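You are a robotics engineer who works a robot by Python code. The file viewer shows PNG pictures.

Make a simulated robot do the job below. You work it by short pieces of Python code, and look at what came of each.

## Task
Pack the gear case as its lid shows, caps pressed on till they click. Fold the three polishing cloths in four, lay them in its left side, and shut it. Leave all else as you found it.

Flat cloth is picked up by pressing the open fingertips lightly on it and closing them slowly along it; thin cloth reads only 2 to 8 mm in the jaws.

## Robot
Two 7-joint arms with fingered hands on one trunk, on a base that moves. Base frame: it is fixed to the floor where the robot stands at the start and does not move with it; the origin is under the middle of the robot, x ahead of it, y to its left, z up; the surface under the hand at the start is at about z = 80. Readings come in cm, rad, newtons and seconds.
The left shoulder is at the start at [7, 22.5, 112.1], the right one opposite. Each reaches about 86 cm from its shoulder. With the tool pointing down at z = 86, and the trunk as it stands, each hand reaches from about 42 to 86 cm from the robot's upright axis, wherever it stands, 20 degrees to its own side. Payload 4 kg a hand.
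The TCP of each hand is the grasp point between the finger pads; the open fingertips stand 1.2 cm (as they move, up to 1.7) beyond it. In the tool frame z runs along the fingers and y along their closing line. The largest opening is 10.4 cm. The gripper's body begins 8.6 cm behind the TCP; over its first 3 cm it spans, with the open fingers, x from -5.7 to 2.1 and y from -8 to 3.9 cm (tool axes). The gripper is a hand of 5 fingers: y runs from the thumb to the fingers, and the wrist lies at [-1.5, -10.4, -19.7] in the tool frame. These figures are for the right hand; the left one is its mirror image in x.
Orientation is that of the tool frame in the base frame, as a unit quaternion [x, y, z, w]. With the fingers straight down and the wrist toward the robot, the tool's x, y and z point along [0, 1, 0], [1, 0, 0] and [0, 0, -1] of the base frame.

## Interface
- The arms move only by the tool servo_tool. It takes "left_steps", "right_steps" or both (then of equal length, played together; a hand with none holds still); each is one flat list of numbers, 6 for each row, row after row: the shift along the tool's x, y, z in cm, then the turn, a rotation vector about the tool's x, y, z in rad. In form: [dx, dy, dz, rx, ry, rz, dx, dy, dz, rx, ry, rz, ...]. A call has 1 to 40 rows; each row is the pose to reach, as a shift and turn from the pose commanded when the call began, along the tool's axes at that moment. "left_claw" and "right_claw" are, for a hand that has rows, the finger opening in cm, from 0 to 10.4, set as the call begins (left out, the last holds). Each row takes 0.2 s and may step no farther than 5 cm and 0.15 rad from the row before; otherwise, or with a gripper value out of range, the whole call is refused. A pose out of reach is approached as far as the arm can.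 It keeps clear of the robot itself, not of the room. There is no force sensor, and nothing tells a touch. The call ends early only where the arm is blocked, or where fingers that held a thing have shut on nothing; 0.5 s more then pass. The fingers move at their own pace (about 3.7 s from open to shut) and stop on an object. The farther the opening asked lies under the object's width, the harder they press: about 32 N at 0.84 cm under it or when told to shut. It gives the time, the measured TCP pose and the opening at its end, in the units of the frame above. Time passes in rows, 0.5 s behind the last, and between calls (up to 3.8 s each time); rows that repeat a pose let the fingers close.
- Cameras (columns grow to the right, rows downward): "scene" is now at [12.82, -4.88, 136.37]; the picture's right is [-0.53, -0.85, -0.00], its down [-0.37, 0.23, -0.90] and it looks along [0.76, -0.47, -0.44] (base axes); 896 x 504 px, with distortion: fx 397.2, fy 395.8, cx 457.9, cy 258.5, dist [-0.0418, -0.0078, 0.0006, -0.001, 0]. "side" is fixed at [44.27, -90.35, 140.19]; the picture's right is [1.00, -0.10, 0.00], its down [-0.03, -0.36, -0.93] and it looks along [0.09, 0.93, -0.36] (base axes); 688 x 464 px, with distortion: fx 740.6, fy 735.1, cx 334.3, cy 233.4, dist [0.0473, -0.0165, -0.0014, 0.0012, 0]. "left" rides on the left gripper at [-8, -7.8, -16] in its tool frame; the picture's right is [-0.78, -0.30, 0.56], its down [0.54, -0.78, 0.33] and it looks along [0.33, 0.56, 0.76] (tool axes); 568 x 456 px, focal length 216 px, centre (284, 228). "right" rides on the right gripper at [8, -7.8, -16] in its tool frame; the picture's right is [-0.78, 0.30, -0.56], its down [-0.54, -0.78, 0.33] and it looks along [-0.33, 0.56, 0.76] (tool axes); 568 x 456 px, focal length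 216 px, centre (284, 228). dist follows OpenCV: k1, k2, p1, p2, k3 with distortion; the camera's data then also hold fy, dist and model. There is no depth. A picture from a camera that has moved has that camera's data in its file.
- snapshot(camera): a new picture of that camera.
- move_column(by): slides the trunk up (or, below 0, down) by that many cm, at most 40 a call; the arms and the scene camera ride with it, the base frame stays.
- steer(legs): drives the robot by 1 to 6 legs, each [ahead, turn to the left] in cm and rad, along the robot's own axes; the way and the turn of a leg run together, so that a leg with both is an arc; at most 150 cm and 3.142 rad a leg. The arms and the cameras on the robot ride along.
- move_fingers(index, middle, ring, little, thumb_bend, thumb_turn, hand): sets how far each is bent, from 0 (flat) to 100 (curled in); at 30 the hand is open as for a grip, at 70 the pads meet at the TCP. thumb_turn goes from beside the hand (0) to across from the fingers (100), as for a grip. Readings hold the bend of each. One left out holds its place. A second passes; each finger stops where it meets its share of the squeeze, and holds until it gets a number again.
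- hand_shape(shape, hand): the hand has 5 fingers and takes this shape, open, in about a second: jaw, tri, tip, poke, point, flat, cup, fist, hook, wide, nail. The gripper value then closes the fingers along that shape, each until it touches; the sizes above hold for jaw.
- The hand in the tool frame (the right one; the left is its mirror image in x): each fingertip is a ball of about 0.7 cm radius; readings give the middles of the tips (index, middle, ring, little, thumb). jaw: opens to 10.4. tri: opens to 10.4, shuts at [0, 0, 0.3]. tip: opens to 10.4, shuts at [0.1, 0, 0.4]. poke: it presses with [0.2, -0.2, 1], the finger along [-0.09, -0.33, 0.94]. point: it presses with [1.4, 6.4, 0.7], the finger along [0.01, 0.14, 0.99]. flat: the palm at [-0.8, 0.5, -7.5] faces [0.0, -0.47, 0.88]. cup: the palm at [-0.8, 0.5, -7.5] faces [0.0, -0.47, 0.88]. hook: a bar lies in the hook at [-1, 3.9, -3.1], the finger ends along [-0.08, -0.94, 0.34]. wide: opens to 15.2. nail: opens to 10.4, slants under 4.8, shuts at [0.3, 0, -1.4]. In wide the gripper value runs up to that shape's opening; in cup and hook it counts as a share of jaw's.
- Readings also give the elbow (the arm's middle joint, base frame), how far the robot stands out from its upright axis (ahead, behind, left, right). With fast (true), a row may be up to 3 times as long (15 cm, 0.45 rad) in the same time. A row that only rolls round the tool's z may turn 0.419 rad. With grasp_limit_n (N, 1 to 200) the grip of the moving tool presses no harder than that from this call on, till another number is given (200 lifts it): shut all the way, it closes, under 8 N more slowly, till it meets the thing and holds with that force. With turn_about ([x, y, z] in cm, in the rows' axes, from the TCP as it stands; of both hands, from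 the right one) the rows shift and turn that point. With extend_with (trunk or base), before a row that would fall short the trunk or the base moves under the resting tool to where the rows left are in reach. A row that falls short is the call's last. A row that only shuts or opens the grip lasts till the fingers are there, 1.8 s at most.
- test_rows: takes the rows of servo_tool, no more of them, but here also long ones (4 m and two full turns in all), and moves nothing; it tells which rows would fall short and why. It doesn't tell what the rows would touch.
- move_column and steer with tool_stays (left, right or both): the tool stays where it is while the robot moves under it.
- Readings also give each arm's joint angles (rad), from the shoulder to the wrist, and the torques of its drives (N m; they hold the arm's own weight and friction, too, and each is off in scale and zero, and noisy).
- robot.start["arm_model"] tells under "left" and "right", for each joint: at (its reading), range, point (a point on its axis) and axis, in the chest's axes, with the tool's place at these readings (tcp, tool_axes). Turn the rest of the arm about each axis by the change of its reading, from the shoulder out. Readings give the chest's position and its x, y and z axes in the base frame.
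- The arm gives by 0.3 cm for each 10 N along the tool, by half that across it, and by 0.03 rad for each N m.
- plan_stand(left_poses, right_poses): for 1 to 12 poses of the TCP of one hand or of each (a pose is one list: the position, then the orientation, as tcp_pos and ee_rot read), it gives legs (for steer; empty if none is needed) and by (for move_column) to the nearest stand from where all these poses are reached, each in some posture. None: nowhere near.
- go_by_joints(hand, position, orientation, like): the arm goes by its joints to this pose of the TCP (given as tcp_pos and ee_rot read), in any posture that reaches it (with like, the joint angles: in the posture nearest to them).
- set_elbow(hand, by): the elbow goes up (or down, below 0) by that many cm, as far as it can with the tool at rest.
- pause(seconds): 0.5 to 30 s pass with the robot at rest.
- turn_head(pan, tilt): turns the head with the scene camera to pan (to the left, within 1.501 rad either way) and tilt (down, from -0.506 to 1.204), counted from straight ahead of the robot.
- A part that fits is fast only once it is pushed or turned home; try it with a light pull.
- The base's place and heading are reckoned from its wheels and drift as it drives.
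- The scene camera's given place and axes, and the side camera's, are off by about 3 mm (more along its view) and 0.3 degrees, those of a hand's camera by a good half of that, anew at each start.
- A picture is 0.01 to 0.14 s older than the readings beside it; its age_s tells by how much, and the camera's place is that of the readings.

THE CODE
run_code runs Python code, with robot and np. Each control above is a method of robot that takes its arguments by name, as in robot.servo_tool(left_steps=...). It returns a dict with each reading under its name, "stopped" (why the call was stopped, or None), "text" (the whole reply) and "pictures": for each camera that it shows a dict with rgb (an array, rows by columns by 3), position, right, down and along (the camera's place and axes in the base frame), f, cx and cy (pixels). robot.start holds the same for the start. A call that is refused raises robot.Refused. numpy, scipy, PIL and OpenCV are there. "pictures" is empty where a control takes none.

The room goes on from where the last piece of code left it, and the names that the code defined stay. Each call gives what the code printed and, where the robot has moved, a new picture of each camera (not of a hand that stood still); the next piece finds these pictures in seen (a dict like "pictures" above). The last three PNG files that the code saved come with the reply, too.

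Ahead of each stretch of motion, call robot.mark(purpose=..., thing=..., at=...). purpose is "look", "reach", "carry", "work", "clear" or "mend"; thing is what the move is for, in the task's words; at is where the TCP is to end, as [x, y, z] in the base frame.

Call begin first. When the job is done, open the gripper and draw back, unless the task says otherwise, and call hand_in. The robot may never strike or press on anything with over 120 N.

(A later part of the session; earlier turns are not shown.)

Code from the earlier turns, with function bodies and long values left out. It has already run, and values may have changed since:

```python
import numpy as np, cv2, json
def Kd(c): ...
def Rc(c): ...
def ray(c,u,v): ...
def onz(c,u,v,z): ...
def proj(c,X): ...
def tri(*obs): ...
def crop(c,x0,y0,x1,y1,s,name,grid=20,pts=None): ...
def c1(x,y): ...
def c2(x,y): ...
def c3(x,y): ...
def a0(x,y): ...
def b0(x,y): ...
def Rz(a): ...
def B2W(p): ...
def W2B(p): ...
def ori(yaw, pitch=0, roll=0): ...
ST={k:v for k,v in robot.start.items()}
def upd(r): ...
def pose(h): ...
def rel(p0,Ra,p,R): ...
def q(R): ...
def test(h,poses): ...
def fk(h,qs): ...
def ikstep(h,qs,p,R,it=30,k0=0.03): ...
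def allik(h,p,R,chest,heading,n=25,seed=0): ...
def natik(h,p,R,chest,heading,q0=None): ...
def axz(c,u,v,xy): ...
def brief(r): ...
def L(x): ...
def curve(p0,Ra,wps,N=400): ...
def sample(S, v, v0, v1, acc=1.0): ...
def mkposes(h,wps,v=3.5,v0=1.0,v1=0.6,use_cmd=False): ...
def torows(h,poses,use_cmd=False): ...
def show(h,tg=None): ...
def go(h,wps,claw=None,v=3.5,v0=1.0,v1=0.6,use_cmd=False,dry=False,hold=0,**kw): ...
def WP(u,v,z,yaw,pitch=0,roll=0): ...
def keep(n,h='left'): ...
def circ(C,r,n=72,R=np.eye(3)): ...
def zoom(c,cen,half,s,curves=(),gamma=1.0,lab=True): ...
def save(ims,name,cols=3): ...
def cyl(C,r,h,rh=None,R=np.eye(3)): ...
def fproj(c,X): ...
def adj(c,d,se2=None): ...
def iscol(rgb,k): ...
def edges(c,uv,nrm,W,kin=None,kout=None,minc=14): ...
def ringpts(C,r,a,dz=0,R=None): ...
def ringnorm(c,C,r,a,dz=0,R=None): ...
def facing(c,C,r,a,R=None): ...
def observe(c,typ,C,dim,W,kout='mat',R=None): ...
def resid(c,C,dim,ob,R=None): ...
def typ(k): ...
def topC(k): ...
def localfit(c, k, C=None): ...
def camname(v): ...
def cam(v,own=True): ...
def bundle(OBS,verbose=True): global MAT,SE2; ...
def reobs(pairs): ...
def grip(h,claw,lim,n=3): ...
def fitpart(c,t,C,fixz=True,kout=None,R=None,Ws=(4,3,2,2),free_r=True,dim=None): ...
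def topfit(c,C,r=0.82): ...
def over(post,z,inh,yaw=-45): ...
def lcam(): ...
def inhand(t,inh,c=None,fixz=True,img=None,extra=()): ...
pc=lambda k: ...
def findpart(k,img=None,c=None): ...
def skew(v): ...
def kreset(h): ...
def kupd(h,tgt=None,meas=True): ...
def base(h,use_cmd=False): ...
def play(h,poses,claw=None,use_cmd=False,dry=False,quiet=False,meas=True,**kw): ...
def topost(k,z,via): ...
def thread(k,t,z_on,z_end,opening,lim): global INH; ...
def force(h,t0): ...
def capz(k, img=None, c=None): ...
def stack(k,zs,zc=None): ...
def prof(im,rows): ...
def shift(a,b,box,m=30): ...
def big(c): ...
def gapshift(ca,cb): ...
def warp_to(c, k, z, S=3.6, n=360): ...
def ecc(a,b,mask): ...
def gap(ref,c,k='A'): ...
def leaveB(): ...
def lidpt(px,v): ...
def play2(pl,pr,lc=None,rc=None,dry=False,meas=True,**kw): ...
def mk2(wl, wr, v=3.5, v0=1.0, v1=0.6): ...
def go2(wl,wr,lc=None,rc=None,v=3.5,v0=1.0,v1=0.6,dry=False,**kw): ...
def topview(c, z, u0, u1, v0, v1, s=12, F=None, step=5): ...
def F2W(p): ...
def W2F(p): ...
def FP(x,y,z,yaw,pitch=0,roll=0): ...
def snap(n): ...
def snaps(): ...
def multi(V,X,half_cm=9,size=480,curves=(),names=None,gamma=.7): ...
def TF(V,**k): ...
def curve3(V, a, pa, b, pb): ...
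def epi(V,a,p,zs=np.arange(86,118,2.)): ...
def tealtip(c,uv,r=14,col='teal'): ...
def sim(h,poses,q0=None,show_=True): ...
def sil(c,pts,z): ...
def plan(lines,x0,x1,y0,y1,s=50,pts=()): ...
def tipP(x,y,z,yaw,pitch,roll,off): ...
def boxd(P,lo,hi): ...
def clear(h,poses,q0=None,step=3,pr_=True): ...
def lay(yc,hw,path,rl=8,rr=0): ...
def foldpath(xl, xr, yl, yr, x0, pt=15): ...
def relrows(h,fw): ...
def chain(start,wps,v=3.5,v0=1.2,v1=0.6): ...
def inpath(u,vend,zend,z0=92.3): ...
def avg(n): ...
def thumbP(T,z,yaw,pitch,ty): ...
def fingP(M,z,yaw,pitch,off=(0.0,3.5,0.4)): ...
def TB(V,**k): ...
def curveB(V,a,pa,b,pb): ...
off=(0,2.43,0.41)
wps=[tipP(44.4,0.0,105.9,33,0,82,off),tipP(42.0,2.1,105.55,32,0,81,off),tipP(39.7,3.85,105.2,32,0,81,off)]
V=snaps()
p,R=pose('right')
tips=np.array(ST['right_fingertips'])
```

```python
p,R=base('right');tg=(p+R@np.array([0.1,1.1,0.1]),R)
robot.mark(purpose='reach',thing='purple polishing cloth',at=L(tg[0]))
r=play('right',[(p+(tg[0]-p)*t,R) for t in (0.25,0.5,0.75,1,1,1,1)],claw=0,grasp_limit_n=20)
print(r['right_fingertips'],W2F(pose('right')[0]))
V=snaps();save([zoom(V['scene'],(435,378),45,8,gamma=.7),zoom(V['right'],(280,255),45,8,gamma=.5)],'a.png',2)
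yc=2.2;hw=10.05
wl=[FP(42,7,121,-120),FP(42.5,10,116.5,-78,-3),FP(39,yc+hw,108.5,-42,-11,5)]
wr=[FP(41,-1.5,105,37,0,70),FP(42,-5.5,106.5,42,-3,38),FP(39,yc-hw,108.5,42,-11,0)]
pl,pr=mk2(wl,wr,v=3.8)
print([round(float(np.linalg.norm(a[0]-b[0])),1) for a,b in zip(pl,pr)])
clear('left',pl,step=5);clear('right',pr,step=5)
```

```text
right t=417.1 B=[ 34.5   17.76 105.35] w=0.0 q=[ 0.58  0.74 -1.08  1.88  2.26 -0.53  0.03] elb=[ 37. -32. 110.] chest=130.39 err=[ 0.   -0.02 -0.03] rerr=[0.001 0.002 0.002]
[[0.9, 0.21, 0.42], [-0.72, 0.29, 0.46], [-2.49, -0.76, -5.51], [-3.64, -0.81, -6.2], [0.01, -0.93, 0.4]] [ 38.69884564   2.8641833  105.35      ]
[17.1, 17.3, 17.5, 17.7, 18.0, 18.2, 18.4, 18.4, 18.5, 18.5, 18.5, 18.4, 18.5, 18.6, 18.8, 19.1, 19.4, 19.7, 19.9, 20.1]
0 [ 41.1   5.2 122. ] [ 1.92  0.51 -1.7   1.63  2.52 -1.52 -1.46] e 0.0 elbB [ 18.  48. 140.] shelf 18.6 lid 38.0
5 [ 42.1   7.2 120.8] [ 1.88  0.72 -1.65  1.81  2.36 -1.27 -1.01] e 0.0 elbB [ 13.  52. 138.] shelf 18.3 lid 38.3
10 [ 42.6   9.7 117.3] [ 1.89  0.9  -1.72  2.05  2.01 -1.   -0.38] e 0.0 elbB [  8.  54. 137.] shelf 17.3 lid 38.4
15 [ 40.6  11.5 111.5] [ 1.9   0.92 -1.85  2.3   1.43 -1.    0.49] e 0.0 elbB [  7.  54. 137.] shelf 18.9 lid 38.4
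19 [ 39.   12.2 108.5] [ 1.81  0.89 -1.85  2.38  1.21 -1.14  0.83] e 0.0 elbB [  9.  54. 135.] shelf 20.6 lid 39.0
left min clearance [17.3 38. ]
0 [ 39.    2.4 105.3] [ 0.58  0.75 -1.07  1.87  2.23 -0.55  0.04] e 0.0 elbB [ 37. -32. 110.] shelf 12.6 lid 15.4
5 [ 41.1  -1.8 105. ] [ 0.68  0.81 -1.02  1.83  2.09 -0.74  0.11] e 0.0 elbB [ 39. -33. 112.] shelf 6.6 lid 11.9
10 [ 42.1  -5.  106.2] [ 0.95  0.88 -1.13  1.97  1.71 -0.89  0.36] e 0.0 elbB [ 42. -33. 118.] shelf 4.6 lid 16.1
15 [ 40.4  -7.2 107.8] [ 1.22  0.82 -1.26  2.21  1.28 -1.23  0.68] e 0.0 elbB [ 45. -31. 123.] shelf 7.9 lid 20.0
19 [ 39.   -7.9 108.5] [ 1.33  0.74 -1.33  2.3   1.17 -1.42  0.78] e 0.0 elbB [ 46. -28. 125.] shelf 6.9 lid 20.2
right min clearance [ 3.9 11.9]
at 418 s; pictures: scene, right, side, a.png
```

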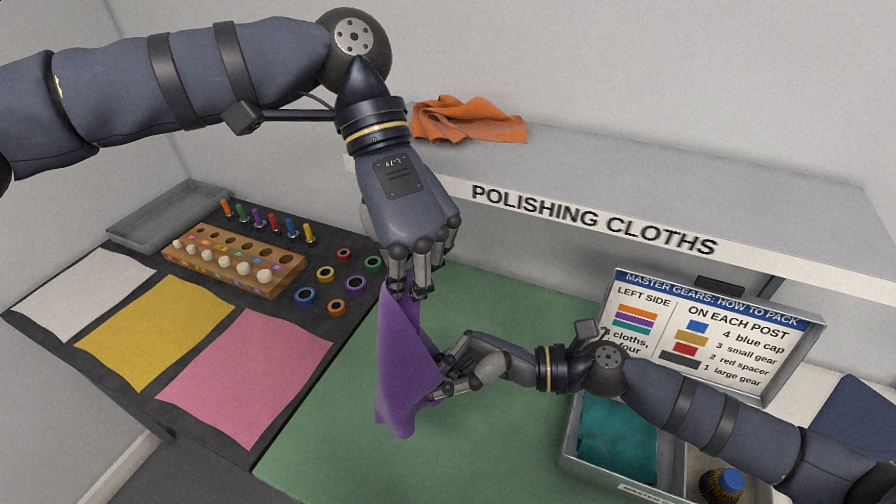

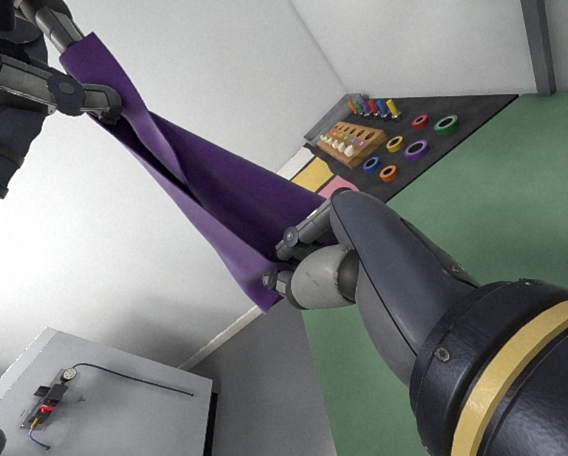

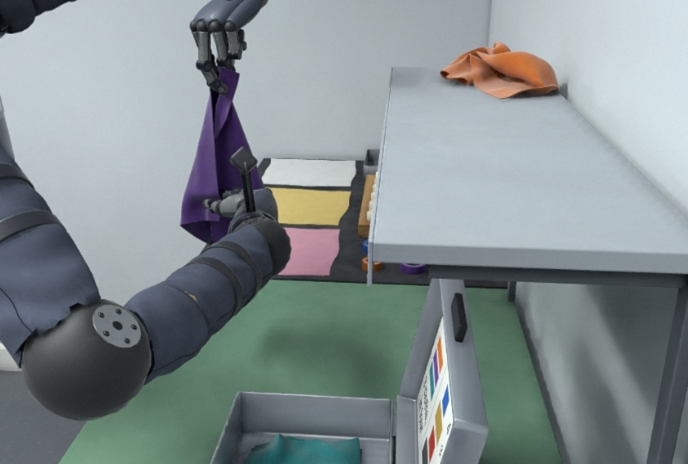

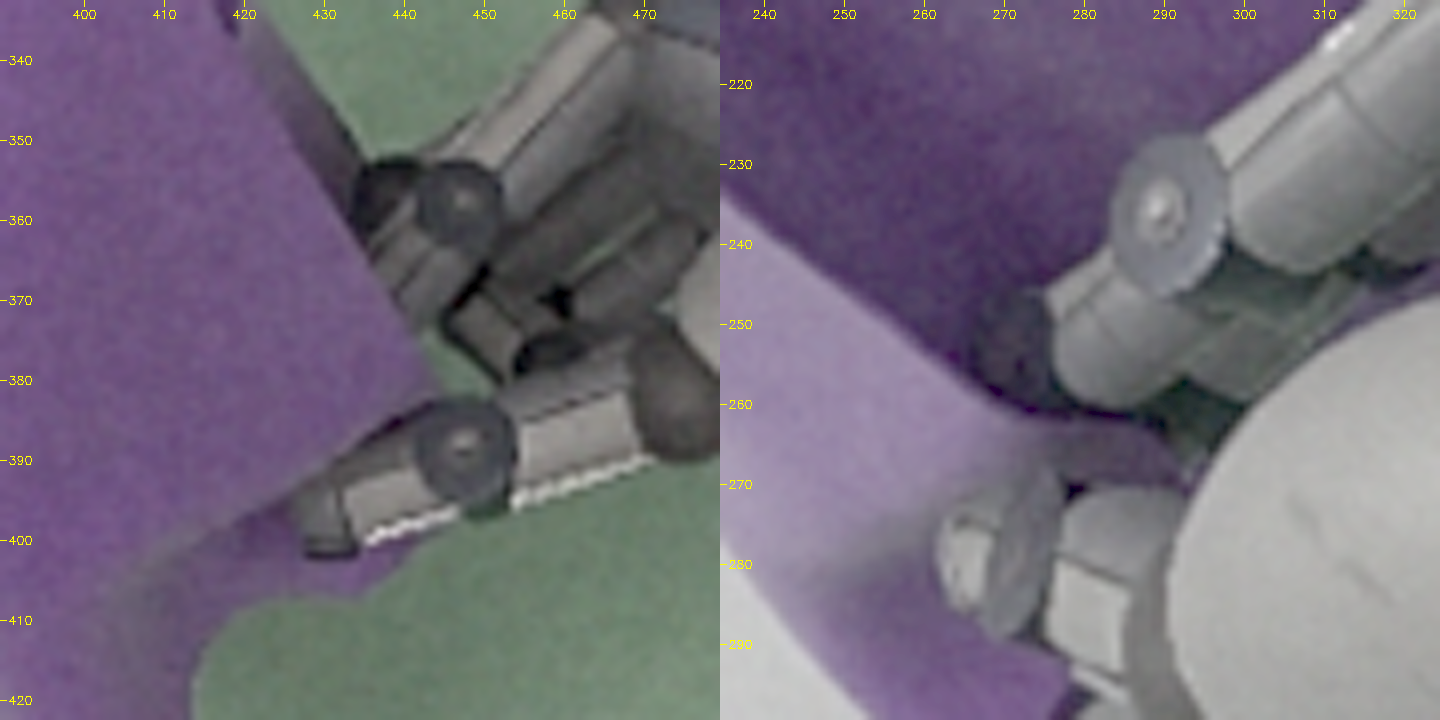

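```python
robot.mark(purpose='work',thing='purple polishing cloth',at=L(wr[-1][0]))
r=play2(pl,pr)
V=snaps()
save(multi(V,F2W([39,2,98]),half_cm=18,size=720),'a.png',2)
```

```text
left t=422.1 B=[ 31.18  26.45 108.52] w=0.0 q=[ 2.11  0.79 -2.18  2.38  1.24 -0.91  0.92] elb=[  9.  52. 142.] chest=130.48 err=[ 0.07 -0.06  0.02] rerr=[-0.     0.001 -0.001]
right t=422.1 B=[ 38.94   8.07 108.54] w=0.0 q=[ 1.42  0.76 -1.44  2.3   1.19 -1.35  0.82] elb=[ 46. -28. 127.] chest=130.48 err=[-0.03  0.06  0.04] rerr=[ 0.002  0.002 -0.008]
at 423 s; pictures: scene, right, left, side, a.png
```

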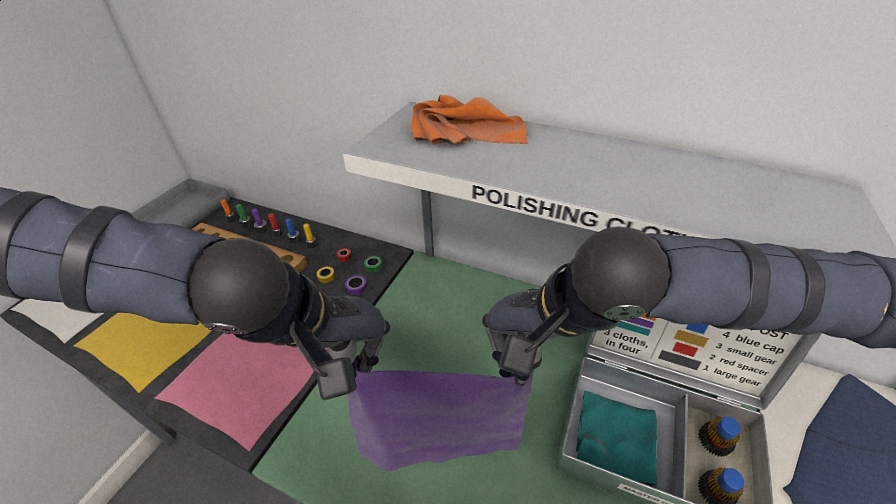

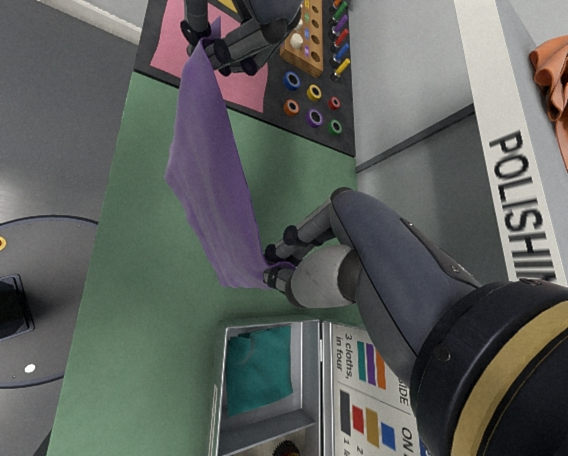

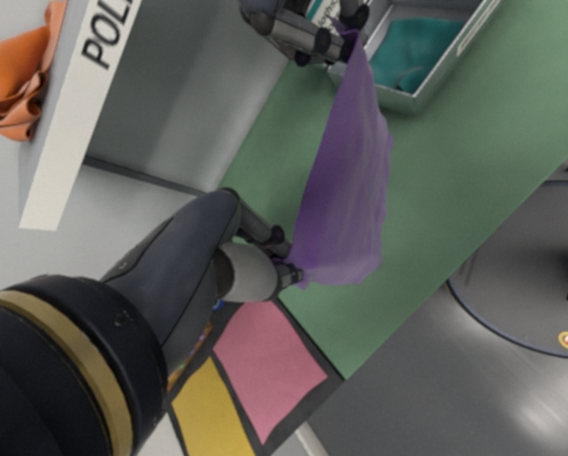

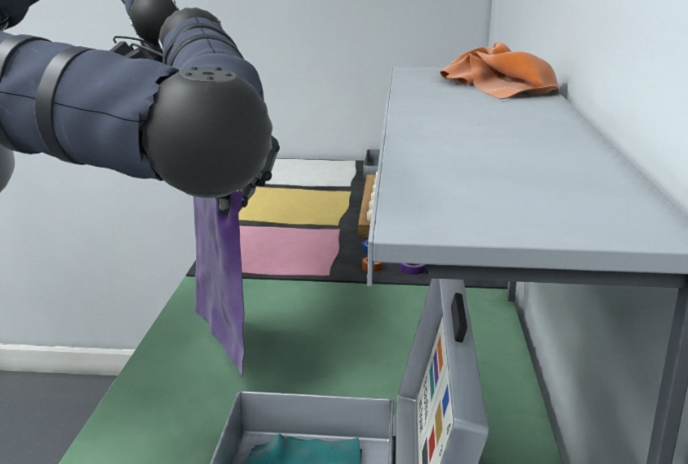

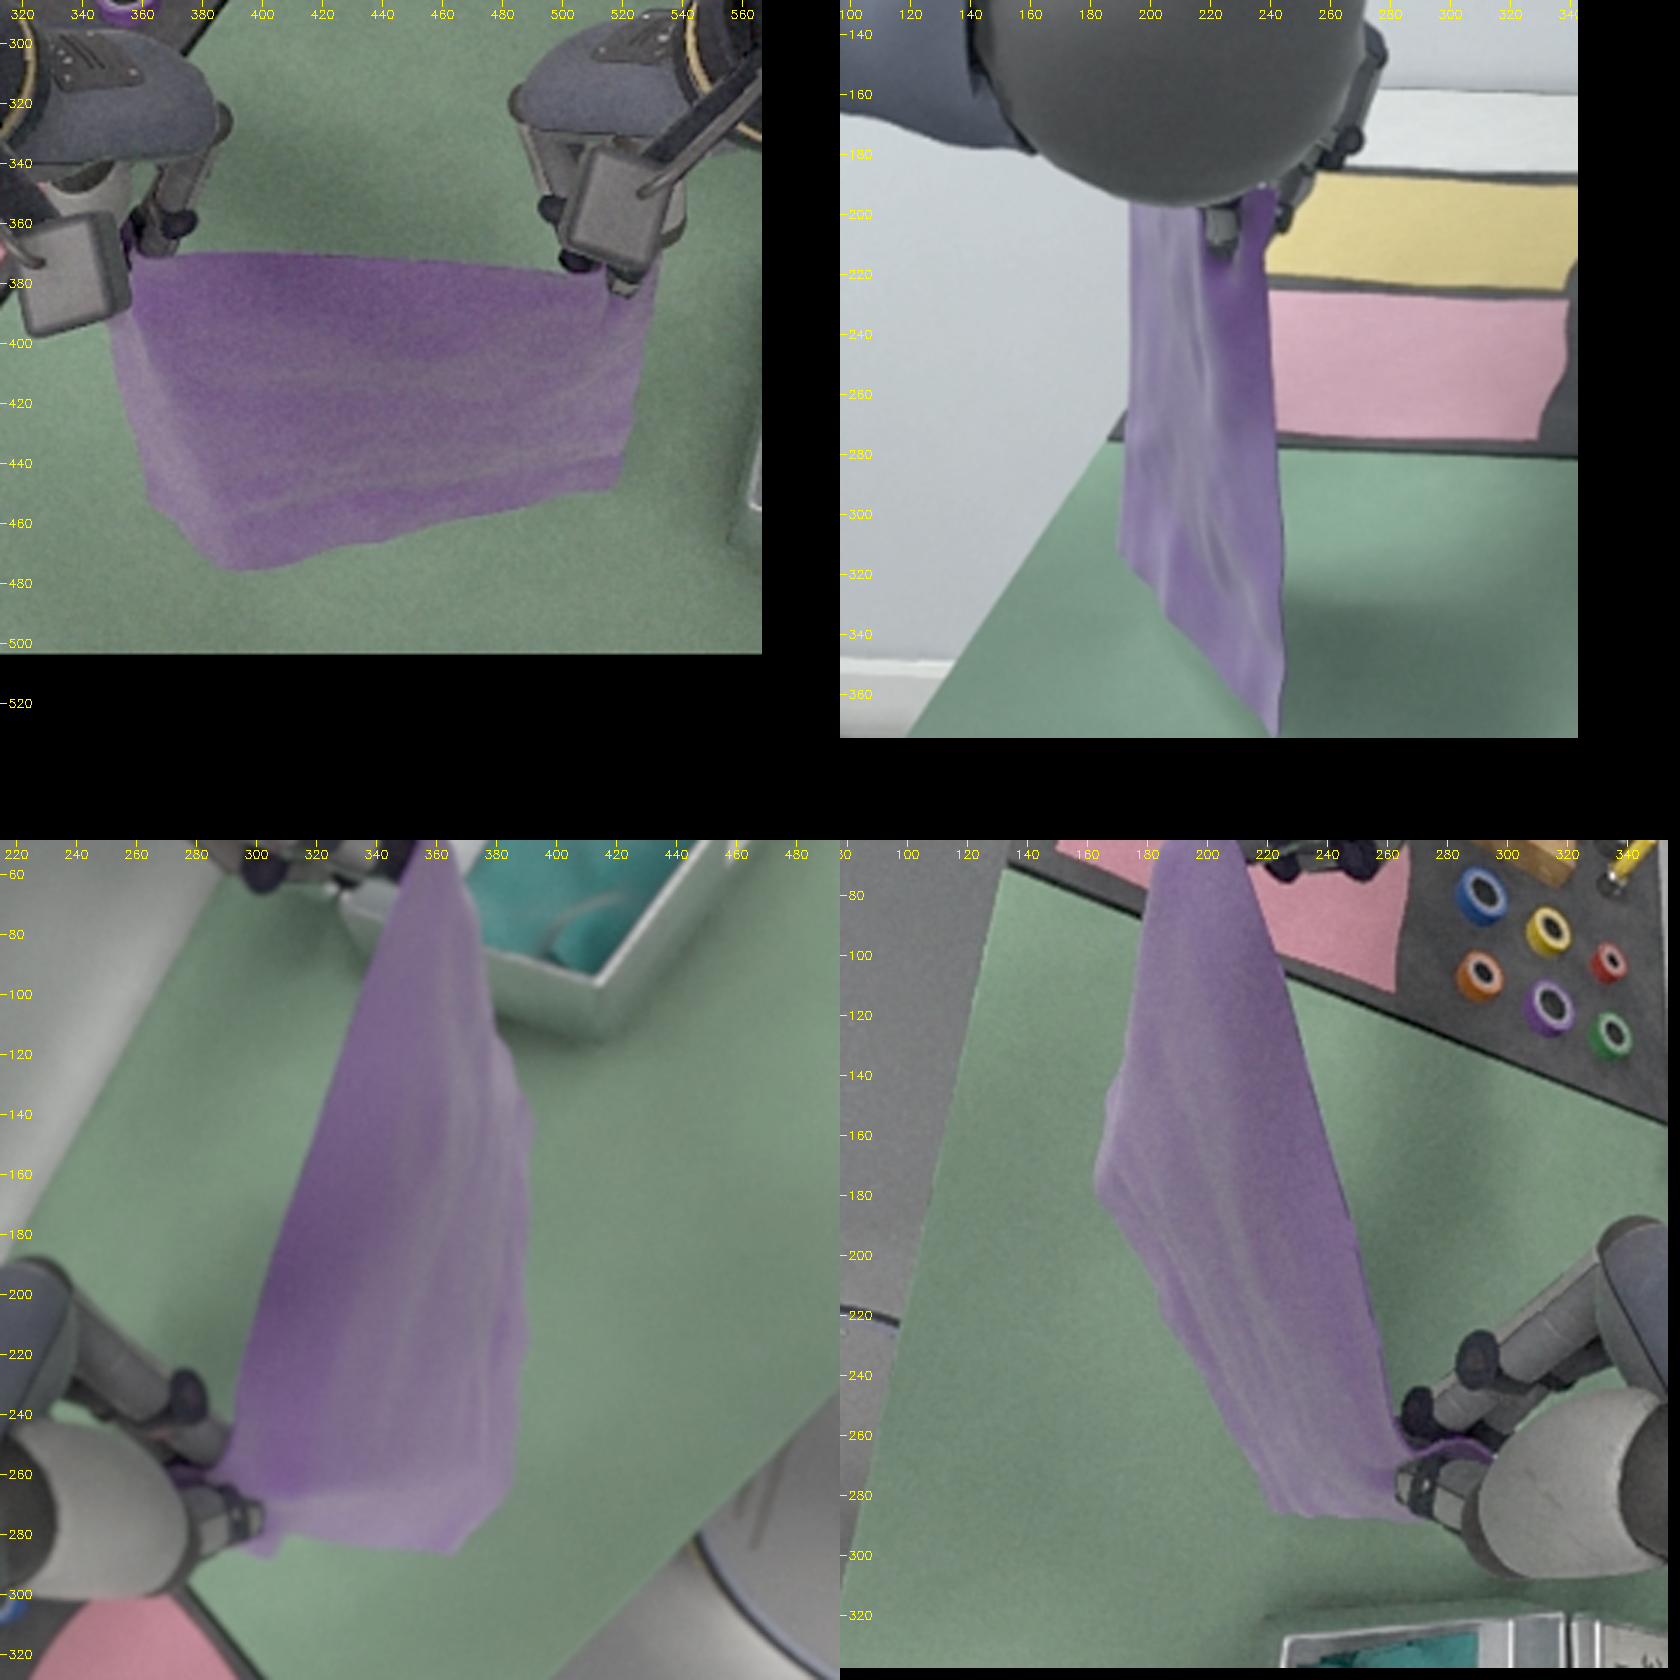

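```python
yc=3.0;hw=10.2
path=[(39.6,107.3,-0.8,24,32,-13),(42.3,104.3,-0.6,18,28,-10),(47.5,100.6,-0.3,18,26,-5),(52.5,95.6,0,20,24,0),(57.3,90.6,0,22,22,2),(62.2,86.3,0,22,22,5),(67,84.5,0,22,22,8)]
wl,wr=lay(yc,hw,path,rl=5);pl,pr=mk2(wl,wr,v=2.2,v0=1.0,v1=0.8)
play2(pl,pr,dry=True);qr=clear('right',pr,step=6);ql=clear('left',pl,step=6)
robot.mark(purpose='work',thing='purple polishing cloth',at=L(wr[-1][0]))
r=play2(pl,pr)
V=snaps()
save([topview(V['scene'],80.3,33,75,-18,24,16,F=F2W),zoom(V['side'],(340,320),100,3,gamma=.8)],'a.png',2)
```

```text
23 rows ['every row is in reach']
0 [ 39.   -7.8 108.5] [ 1.43  0.75 -1.44  2.3   1.18 -1.36  0.84] e 0.0 elbB [ 46. -28. 127.] shelf 7.5 lid 21.6
6 [ 42.2  -7.8 104.4] [ 1.36  0.72 -1.52  2.22  0.99 -1.34  1.03] e 0.0 elbB [ 46. -27. 125.] shelf 6.7 lid 20.2
12 [51.9 -7.2 96.2] [ 1.18  0.66 -1.56  1.91  0.68 -1.06  1.  ] e 0.0 elbB [ 46. -26. 120.] shelf 6.9 lid 14.9
18 [60.8 -7.2 87.2] [ 1.04  0.5  -1.54  1.44  0.55 -0.76  0.92] e 0.0 elbB [ 44. -21. 115.] shelf 8.0 lid 11.0
22 [67.  -7.2 84.5] [ 1.03  0.36 -1.53  1.09  0.6  -0.54  0.79] e 0.0 elbB [ 44. -17. 114.] shelf 8.0 lid 7.7
right min clearance [6.5 7.7]
0 [ 39.   12.2 108.5] [ 2.08  0.8  -2.15  2.38  1.23 -0.96  0.97] e 0.0 elbB [  9.  53. 141.] shelf 20.5 lid 39.0
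6 [ 42.2  12.6 104.4] [ 1.83  0.76 -2.04  2.3   1.01 -1.17  1.35] e 0.0 elbB [ 12.  53. 136.] shelf 18.7 lid 38.3
12 [51.9 13.2 96.2] [ 1.51  0.75 -1.97  1.99  0.65 -0.97  1.26] e 0.0 elbB [ 13.  53. 128.] shelf 15.9 lid 35.9
18 [60.8 13.2 87.2] [ 1.24  0.61 -1.86  1.52  0.51 -0.68  1.14] e 0.0 elbB [ 16.  50. 121.] shelf 18.4 lid 32.4
22 [67.  13.2 84.5] [ 1.16  0.49 -1.79  1.19  0.52 -0.49  1.04] e 0.0 elbB [ 18.  47. 118.] shelf 17.0 lid 31.5
left min clearance [15.8 31.5]
left t=428.2 B=[56.54 38.29 84.53] w=0.0 q=[ 1.34  0.43 -2.13  1.19  0.44 -0.41  1.41] elb=[ 21.  46. 122.] chest=130.33 err=[ 0.02 -0.04  0.03] rerr=[ 0.002 -0.001 -0.002]
right t=428.2 B=[64.47 19.55 84.55] w=0.0 q=[ 1.07  0.36 -1.6   1.1   0.61 -0.53  0.86] elb=[ 44. -17. 115.] chest=130.33 err=[-0.02 -0.    0.05] rerr=[-0.001 -0.    -0.004]
at 428 s; pictures: scene, right, left, side, a.png
```

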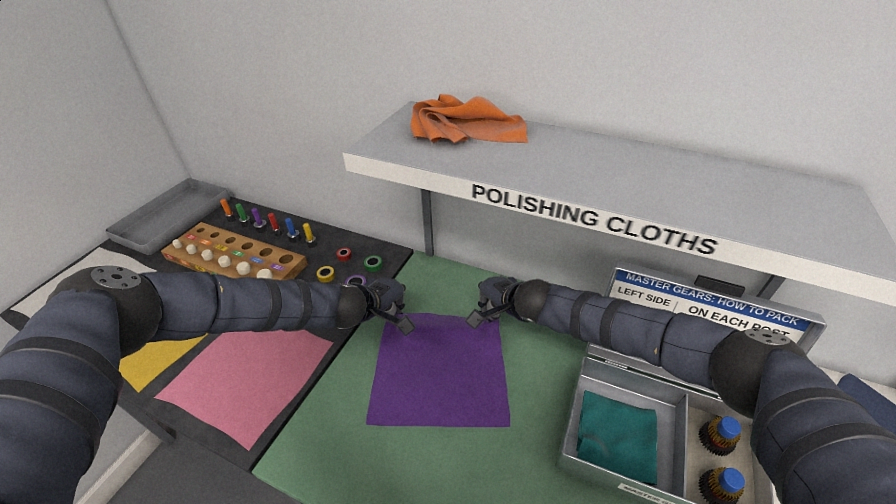

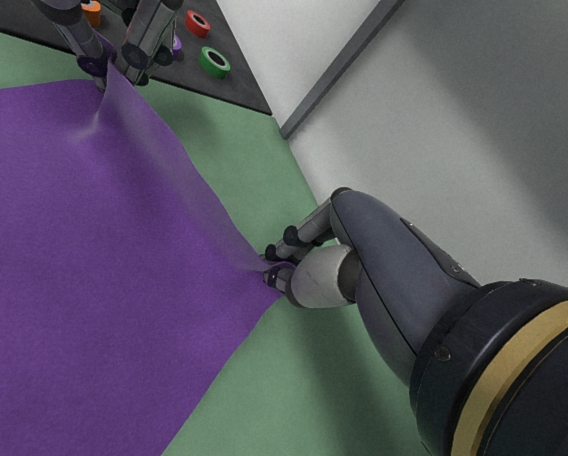

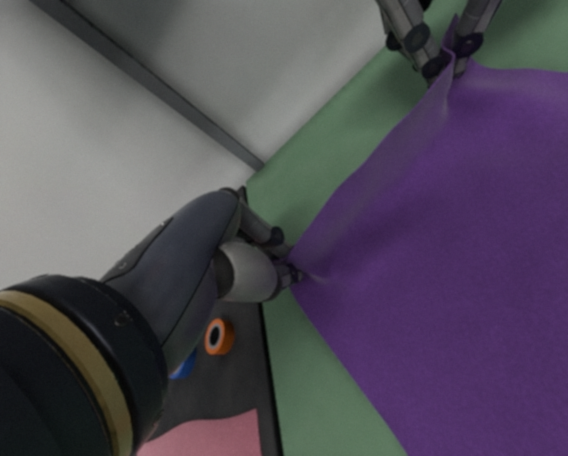

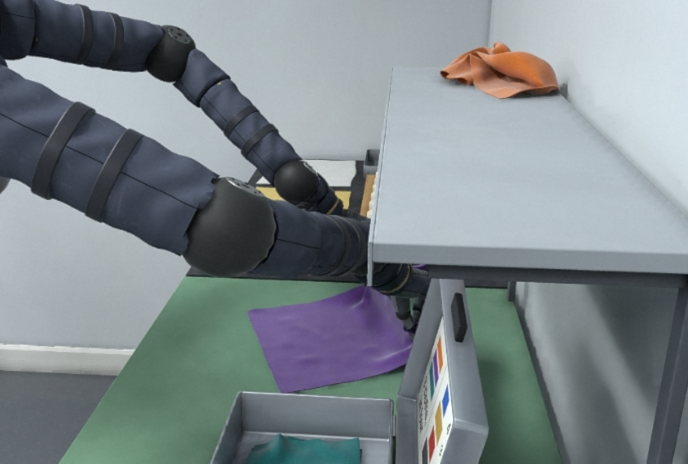

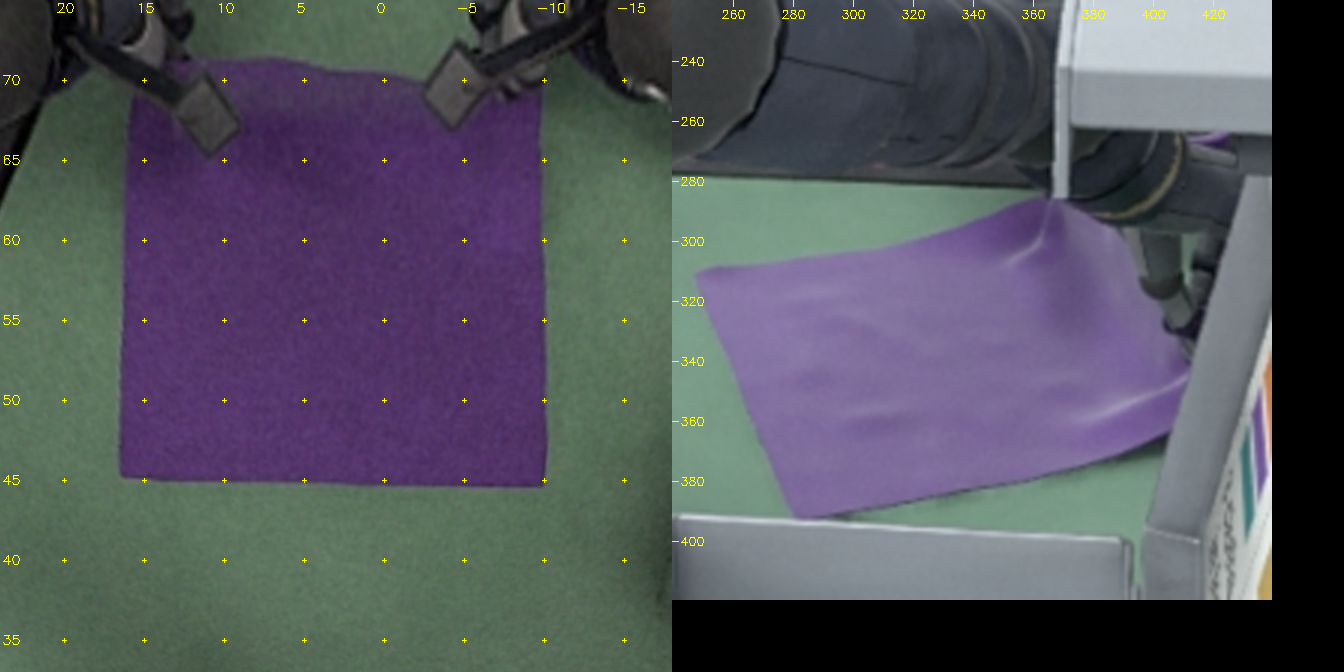

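```python
def foldpath(xl,xr,yl,yr,pt=15,rl=5):
    P=[(0.2,87.6,22,22,8),(0.46,90.3,22,21,10),(0.66,89.3,21,19,12),(0.82,86.4,20,18,14),(0.94,83.7,19,17,pt),(1,82.4,18,16,pt)]
    pL=W2F(base('left')[0]);pR=W2F(base('right')[0])
    wl=[FP(pL[0]+(xl-pL[0])*t,pL[1]+(yl-pL[1])*t,z,-a,p_,rl*(1-t)) for t,z,a,b,p_ in P]
    wr=[FP(pR[0]+(xr-pR[0])*t,pR[1]+(yr-pR[1])*t,z,b,p_,0) for t,z,a,b,p_ in P]
    return wl,wr
wl,wr=foldpath(49.5,48.7,13.65,-6.95);pl,pr=mk2(wl,wr,v=2.0,v0=1.0,v1=0.6)
robot.mark(purpose='work',thing='purple polishing cloth',at=L(wr[-1][0]))
r=play2(pl,pr)
V=snaps()
save([topview(V['scene'],80.8,36,66,-16,24,20,F=F2W),zoom(V['side'],(320,330),80,5,gamma=.8),topview(V['left'],80.8,36,66,-16,24,20,F=F2W),topview(V['right'],80.8,36,66,-16,24,20,F=F2W)],'a.png',2)
```

```text
left t=431.3 B=[40.26 31.92 82.38] w=0.0 q=[ 1.04  0.77 -1.98  1.82 -0.27 -0.83  1.82] elb=[  9.  52. 117.] chest=130.43 err=[ 0.03  0.01 -0.02] rerr=[ 0.002  0.001 -0.001]
right t=431.3 B=[47.54 12.65 82.41] w=0.0 q=[ 0.66  0.62 -1.5   1.79 -0.21 -0.94  1.42] elb=[ 38. -28. 108.] chest=130.43 err=[0.   0.02 0.01] rerr=[ 0.003 -0.003  0.001]
at 431 s; pictures: scene, right, left, side, a.png
```

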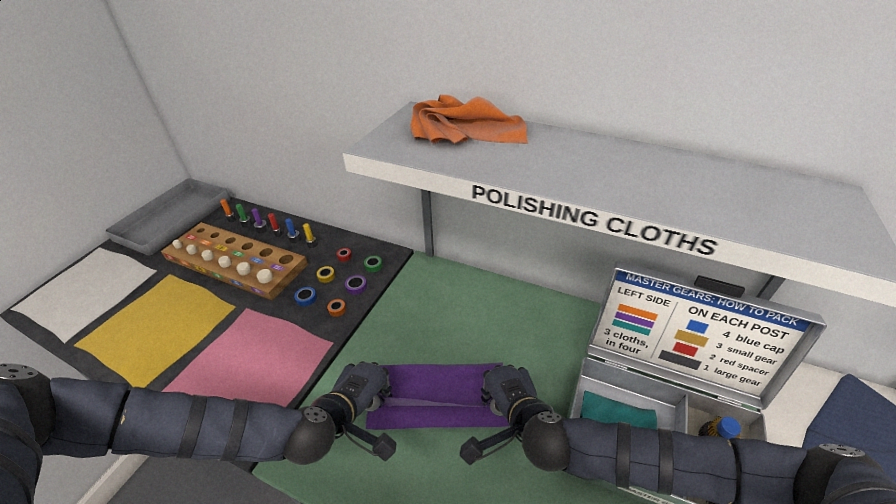

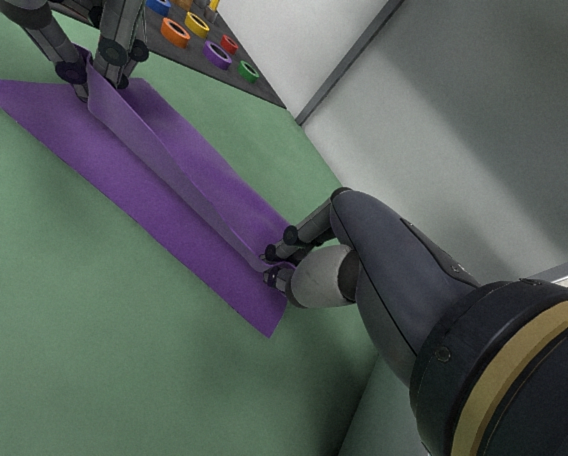

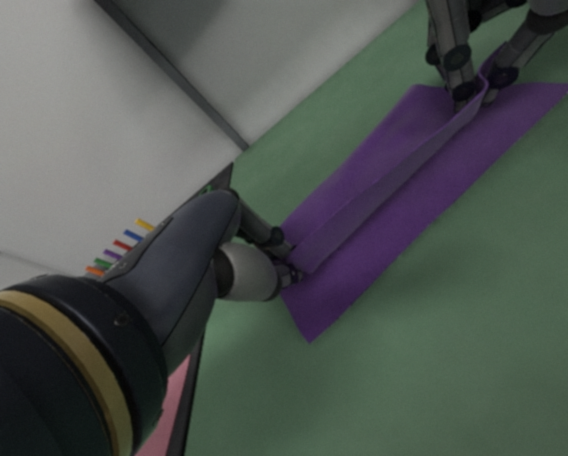

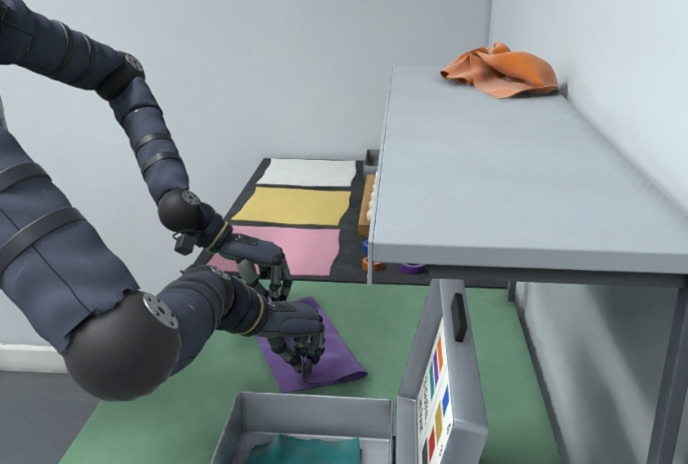

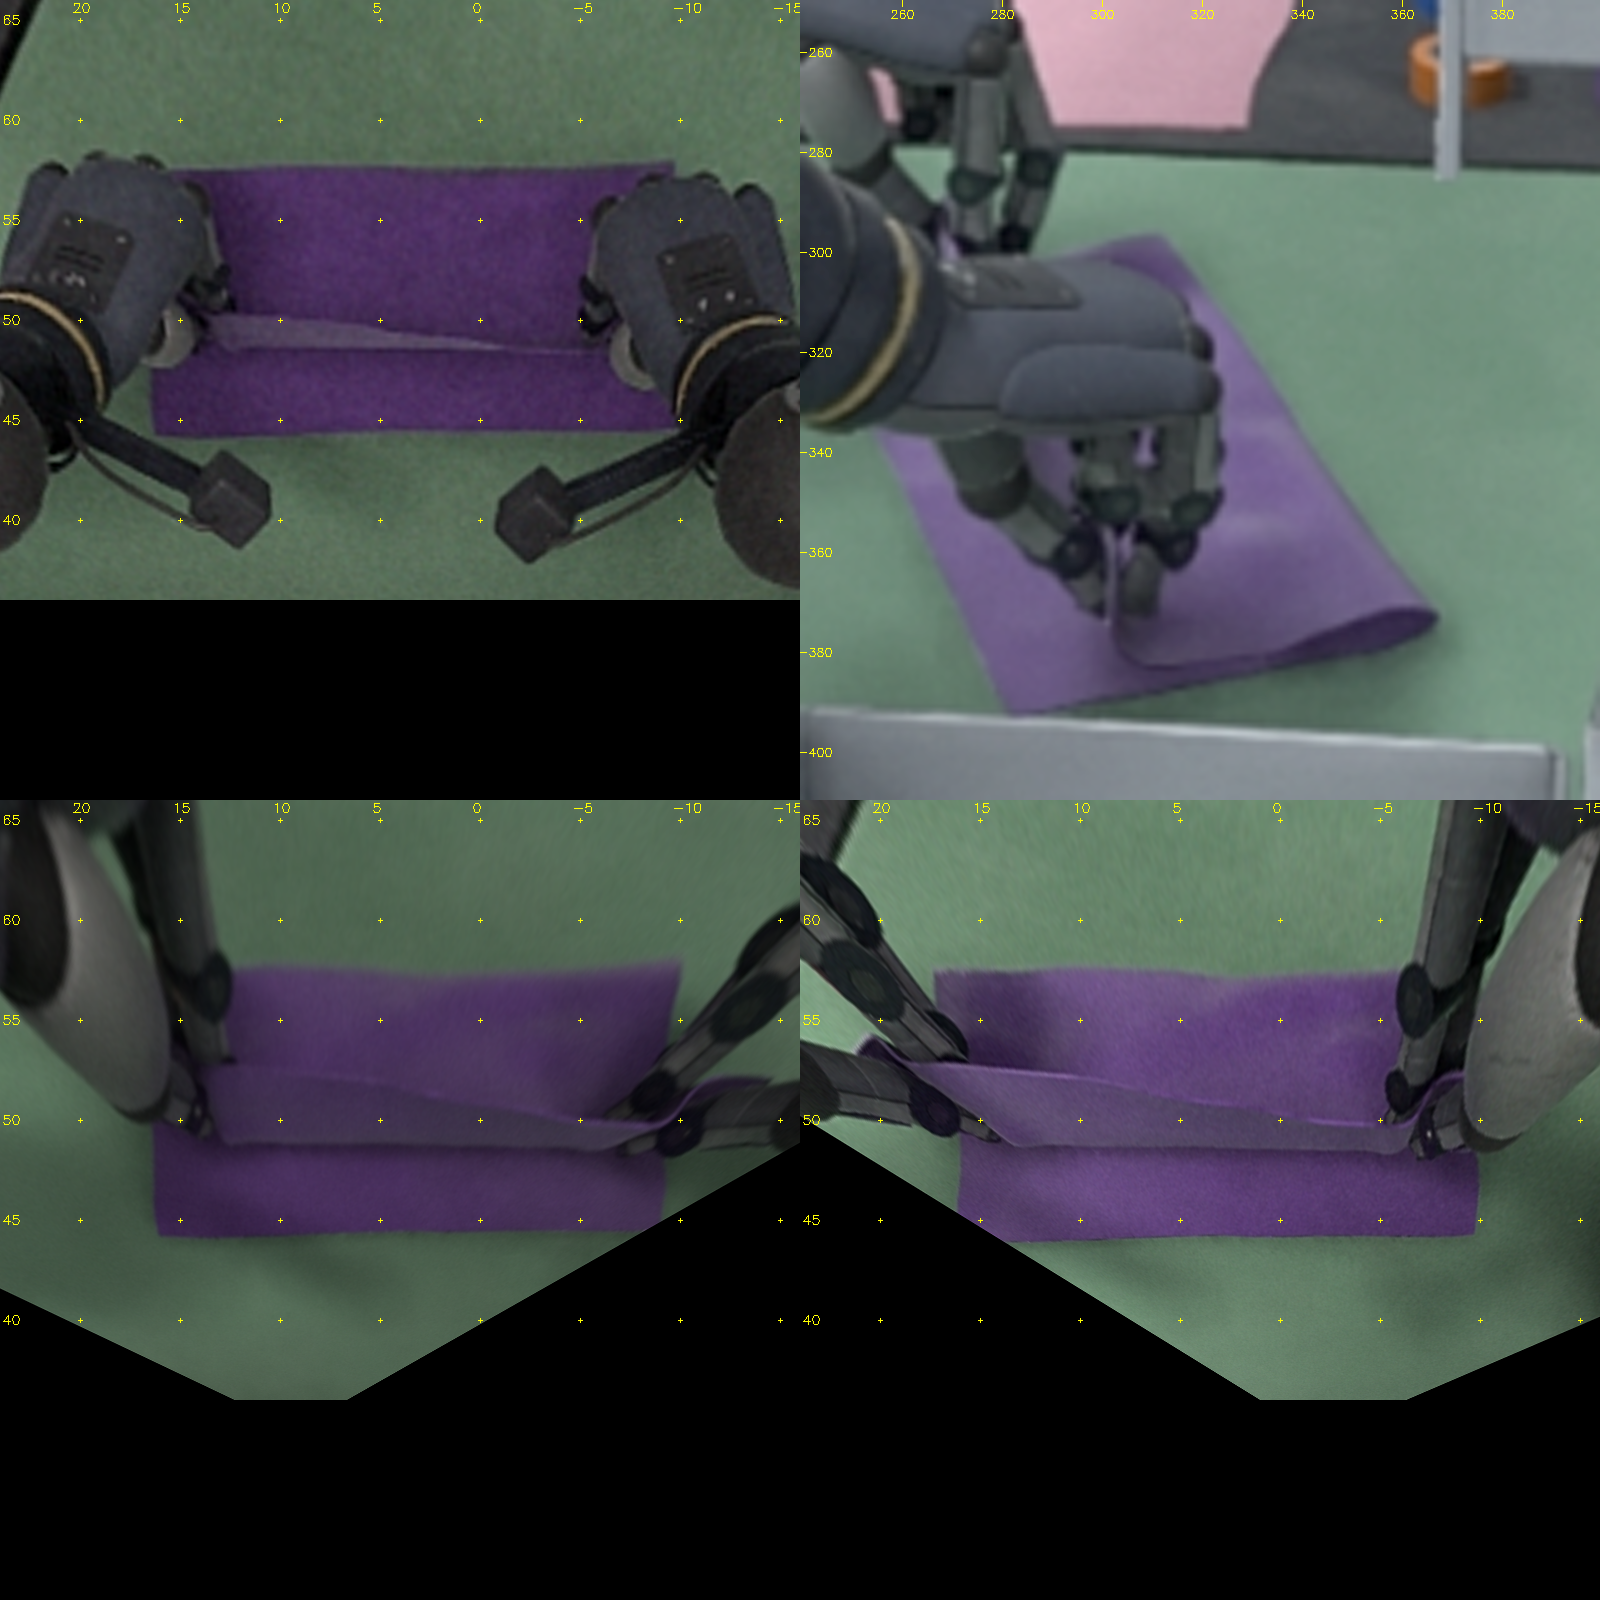

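```python
pl=relrows('left',-0.4);pr=relrows('right',-0.3)
pl+=chain(pl[-1],[FP(45,16,89,-22,12),FP(42,24,97,-26,5)],v=3.0)
pr+=chain(pr[-1],[FP(46,-6,88.5,30,12),FP(50.8,2.2,89,89,3)],v=4.0)
robot.mark(purpose='clear',thing='purple polishing cloth',at=L(pr[-1][0]))
qr=clear('right',pr,pr_=False)
r=play2(pl,pr,lc=7,rc=7)
V=snaps()
save([topview(V['scene'],80.6,36,66,-16,24,20,F=F2W),zoom(V['side'],(320,330),80,5,gamma=.8),topview(V['left'],80.6,36,66,-16,24,20,F=F2W),topview(V['right'],80.6,36,66,-16,24,20,F=F2W)],'a.png',2)
```

```text
right min clearance [ 5.2 12.5]
left t=436.5 B=[29.3 38.5 97. ] w=7.0 q=[ 1.57  1.34 -2.16  2.31  0.44 -0.64  1.08] elb=[ -6.  56. 129.] chest=130.42 err=[ 0.02 -0.    0.  ] rerr=[0.002 0.002 0.003]
right t=436.5 B=[45.96 21.84 89.02] w=7.17 q=[ 1.67  0.09 -2.56  1.37  0.32  0.35  1.26] elb=[ 46.  -7. 132.] chest=130.42 err=[ 0.06 -0.04  0.02] rerr=[-0.002 -0.002 -0.002]
at 436 s; pictures: scene, right, left, side, a.png
```

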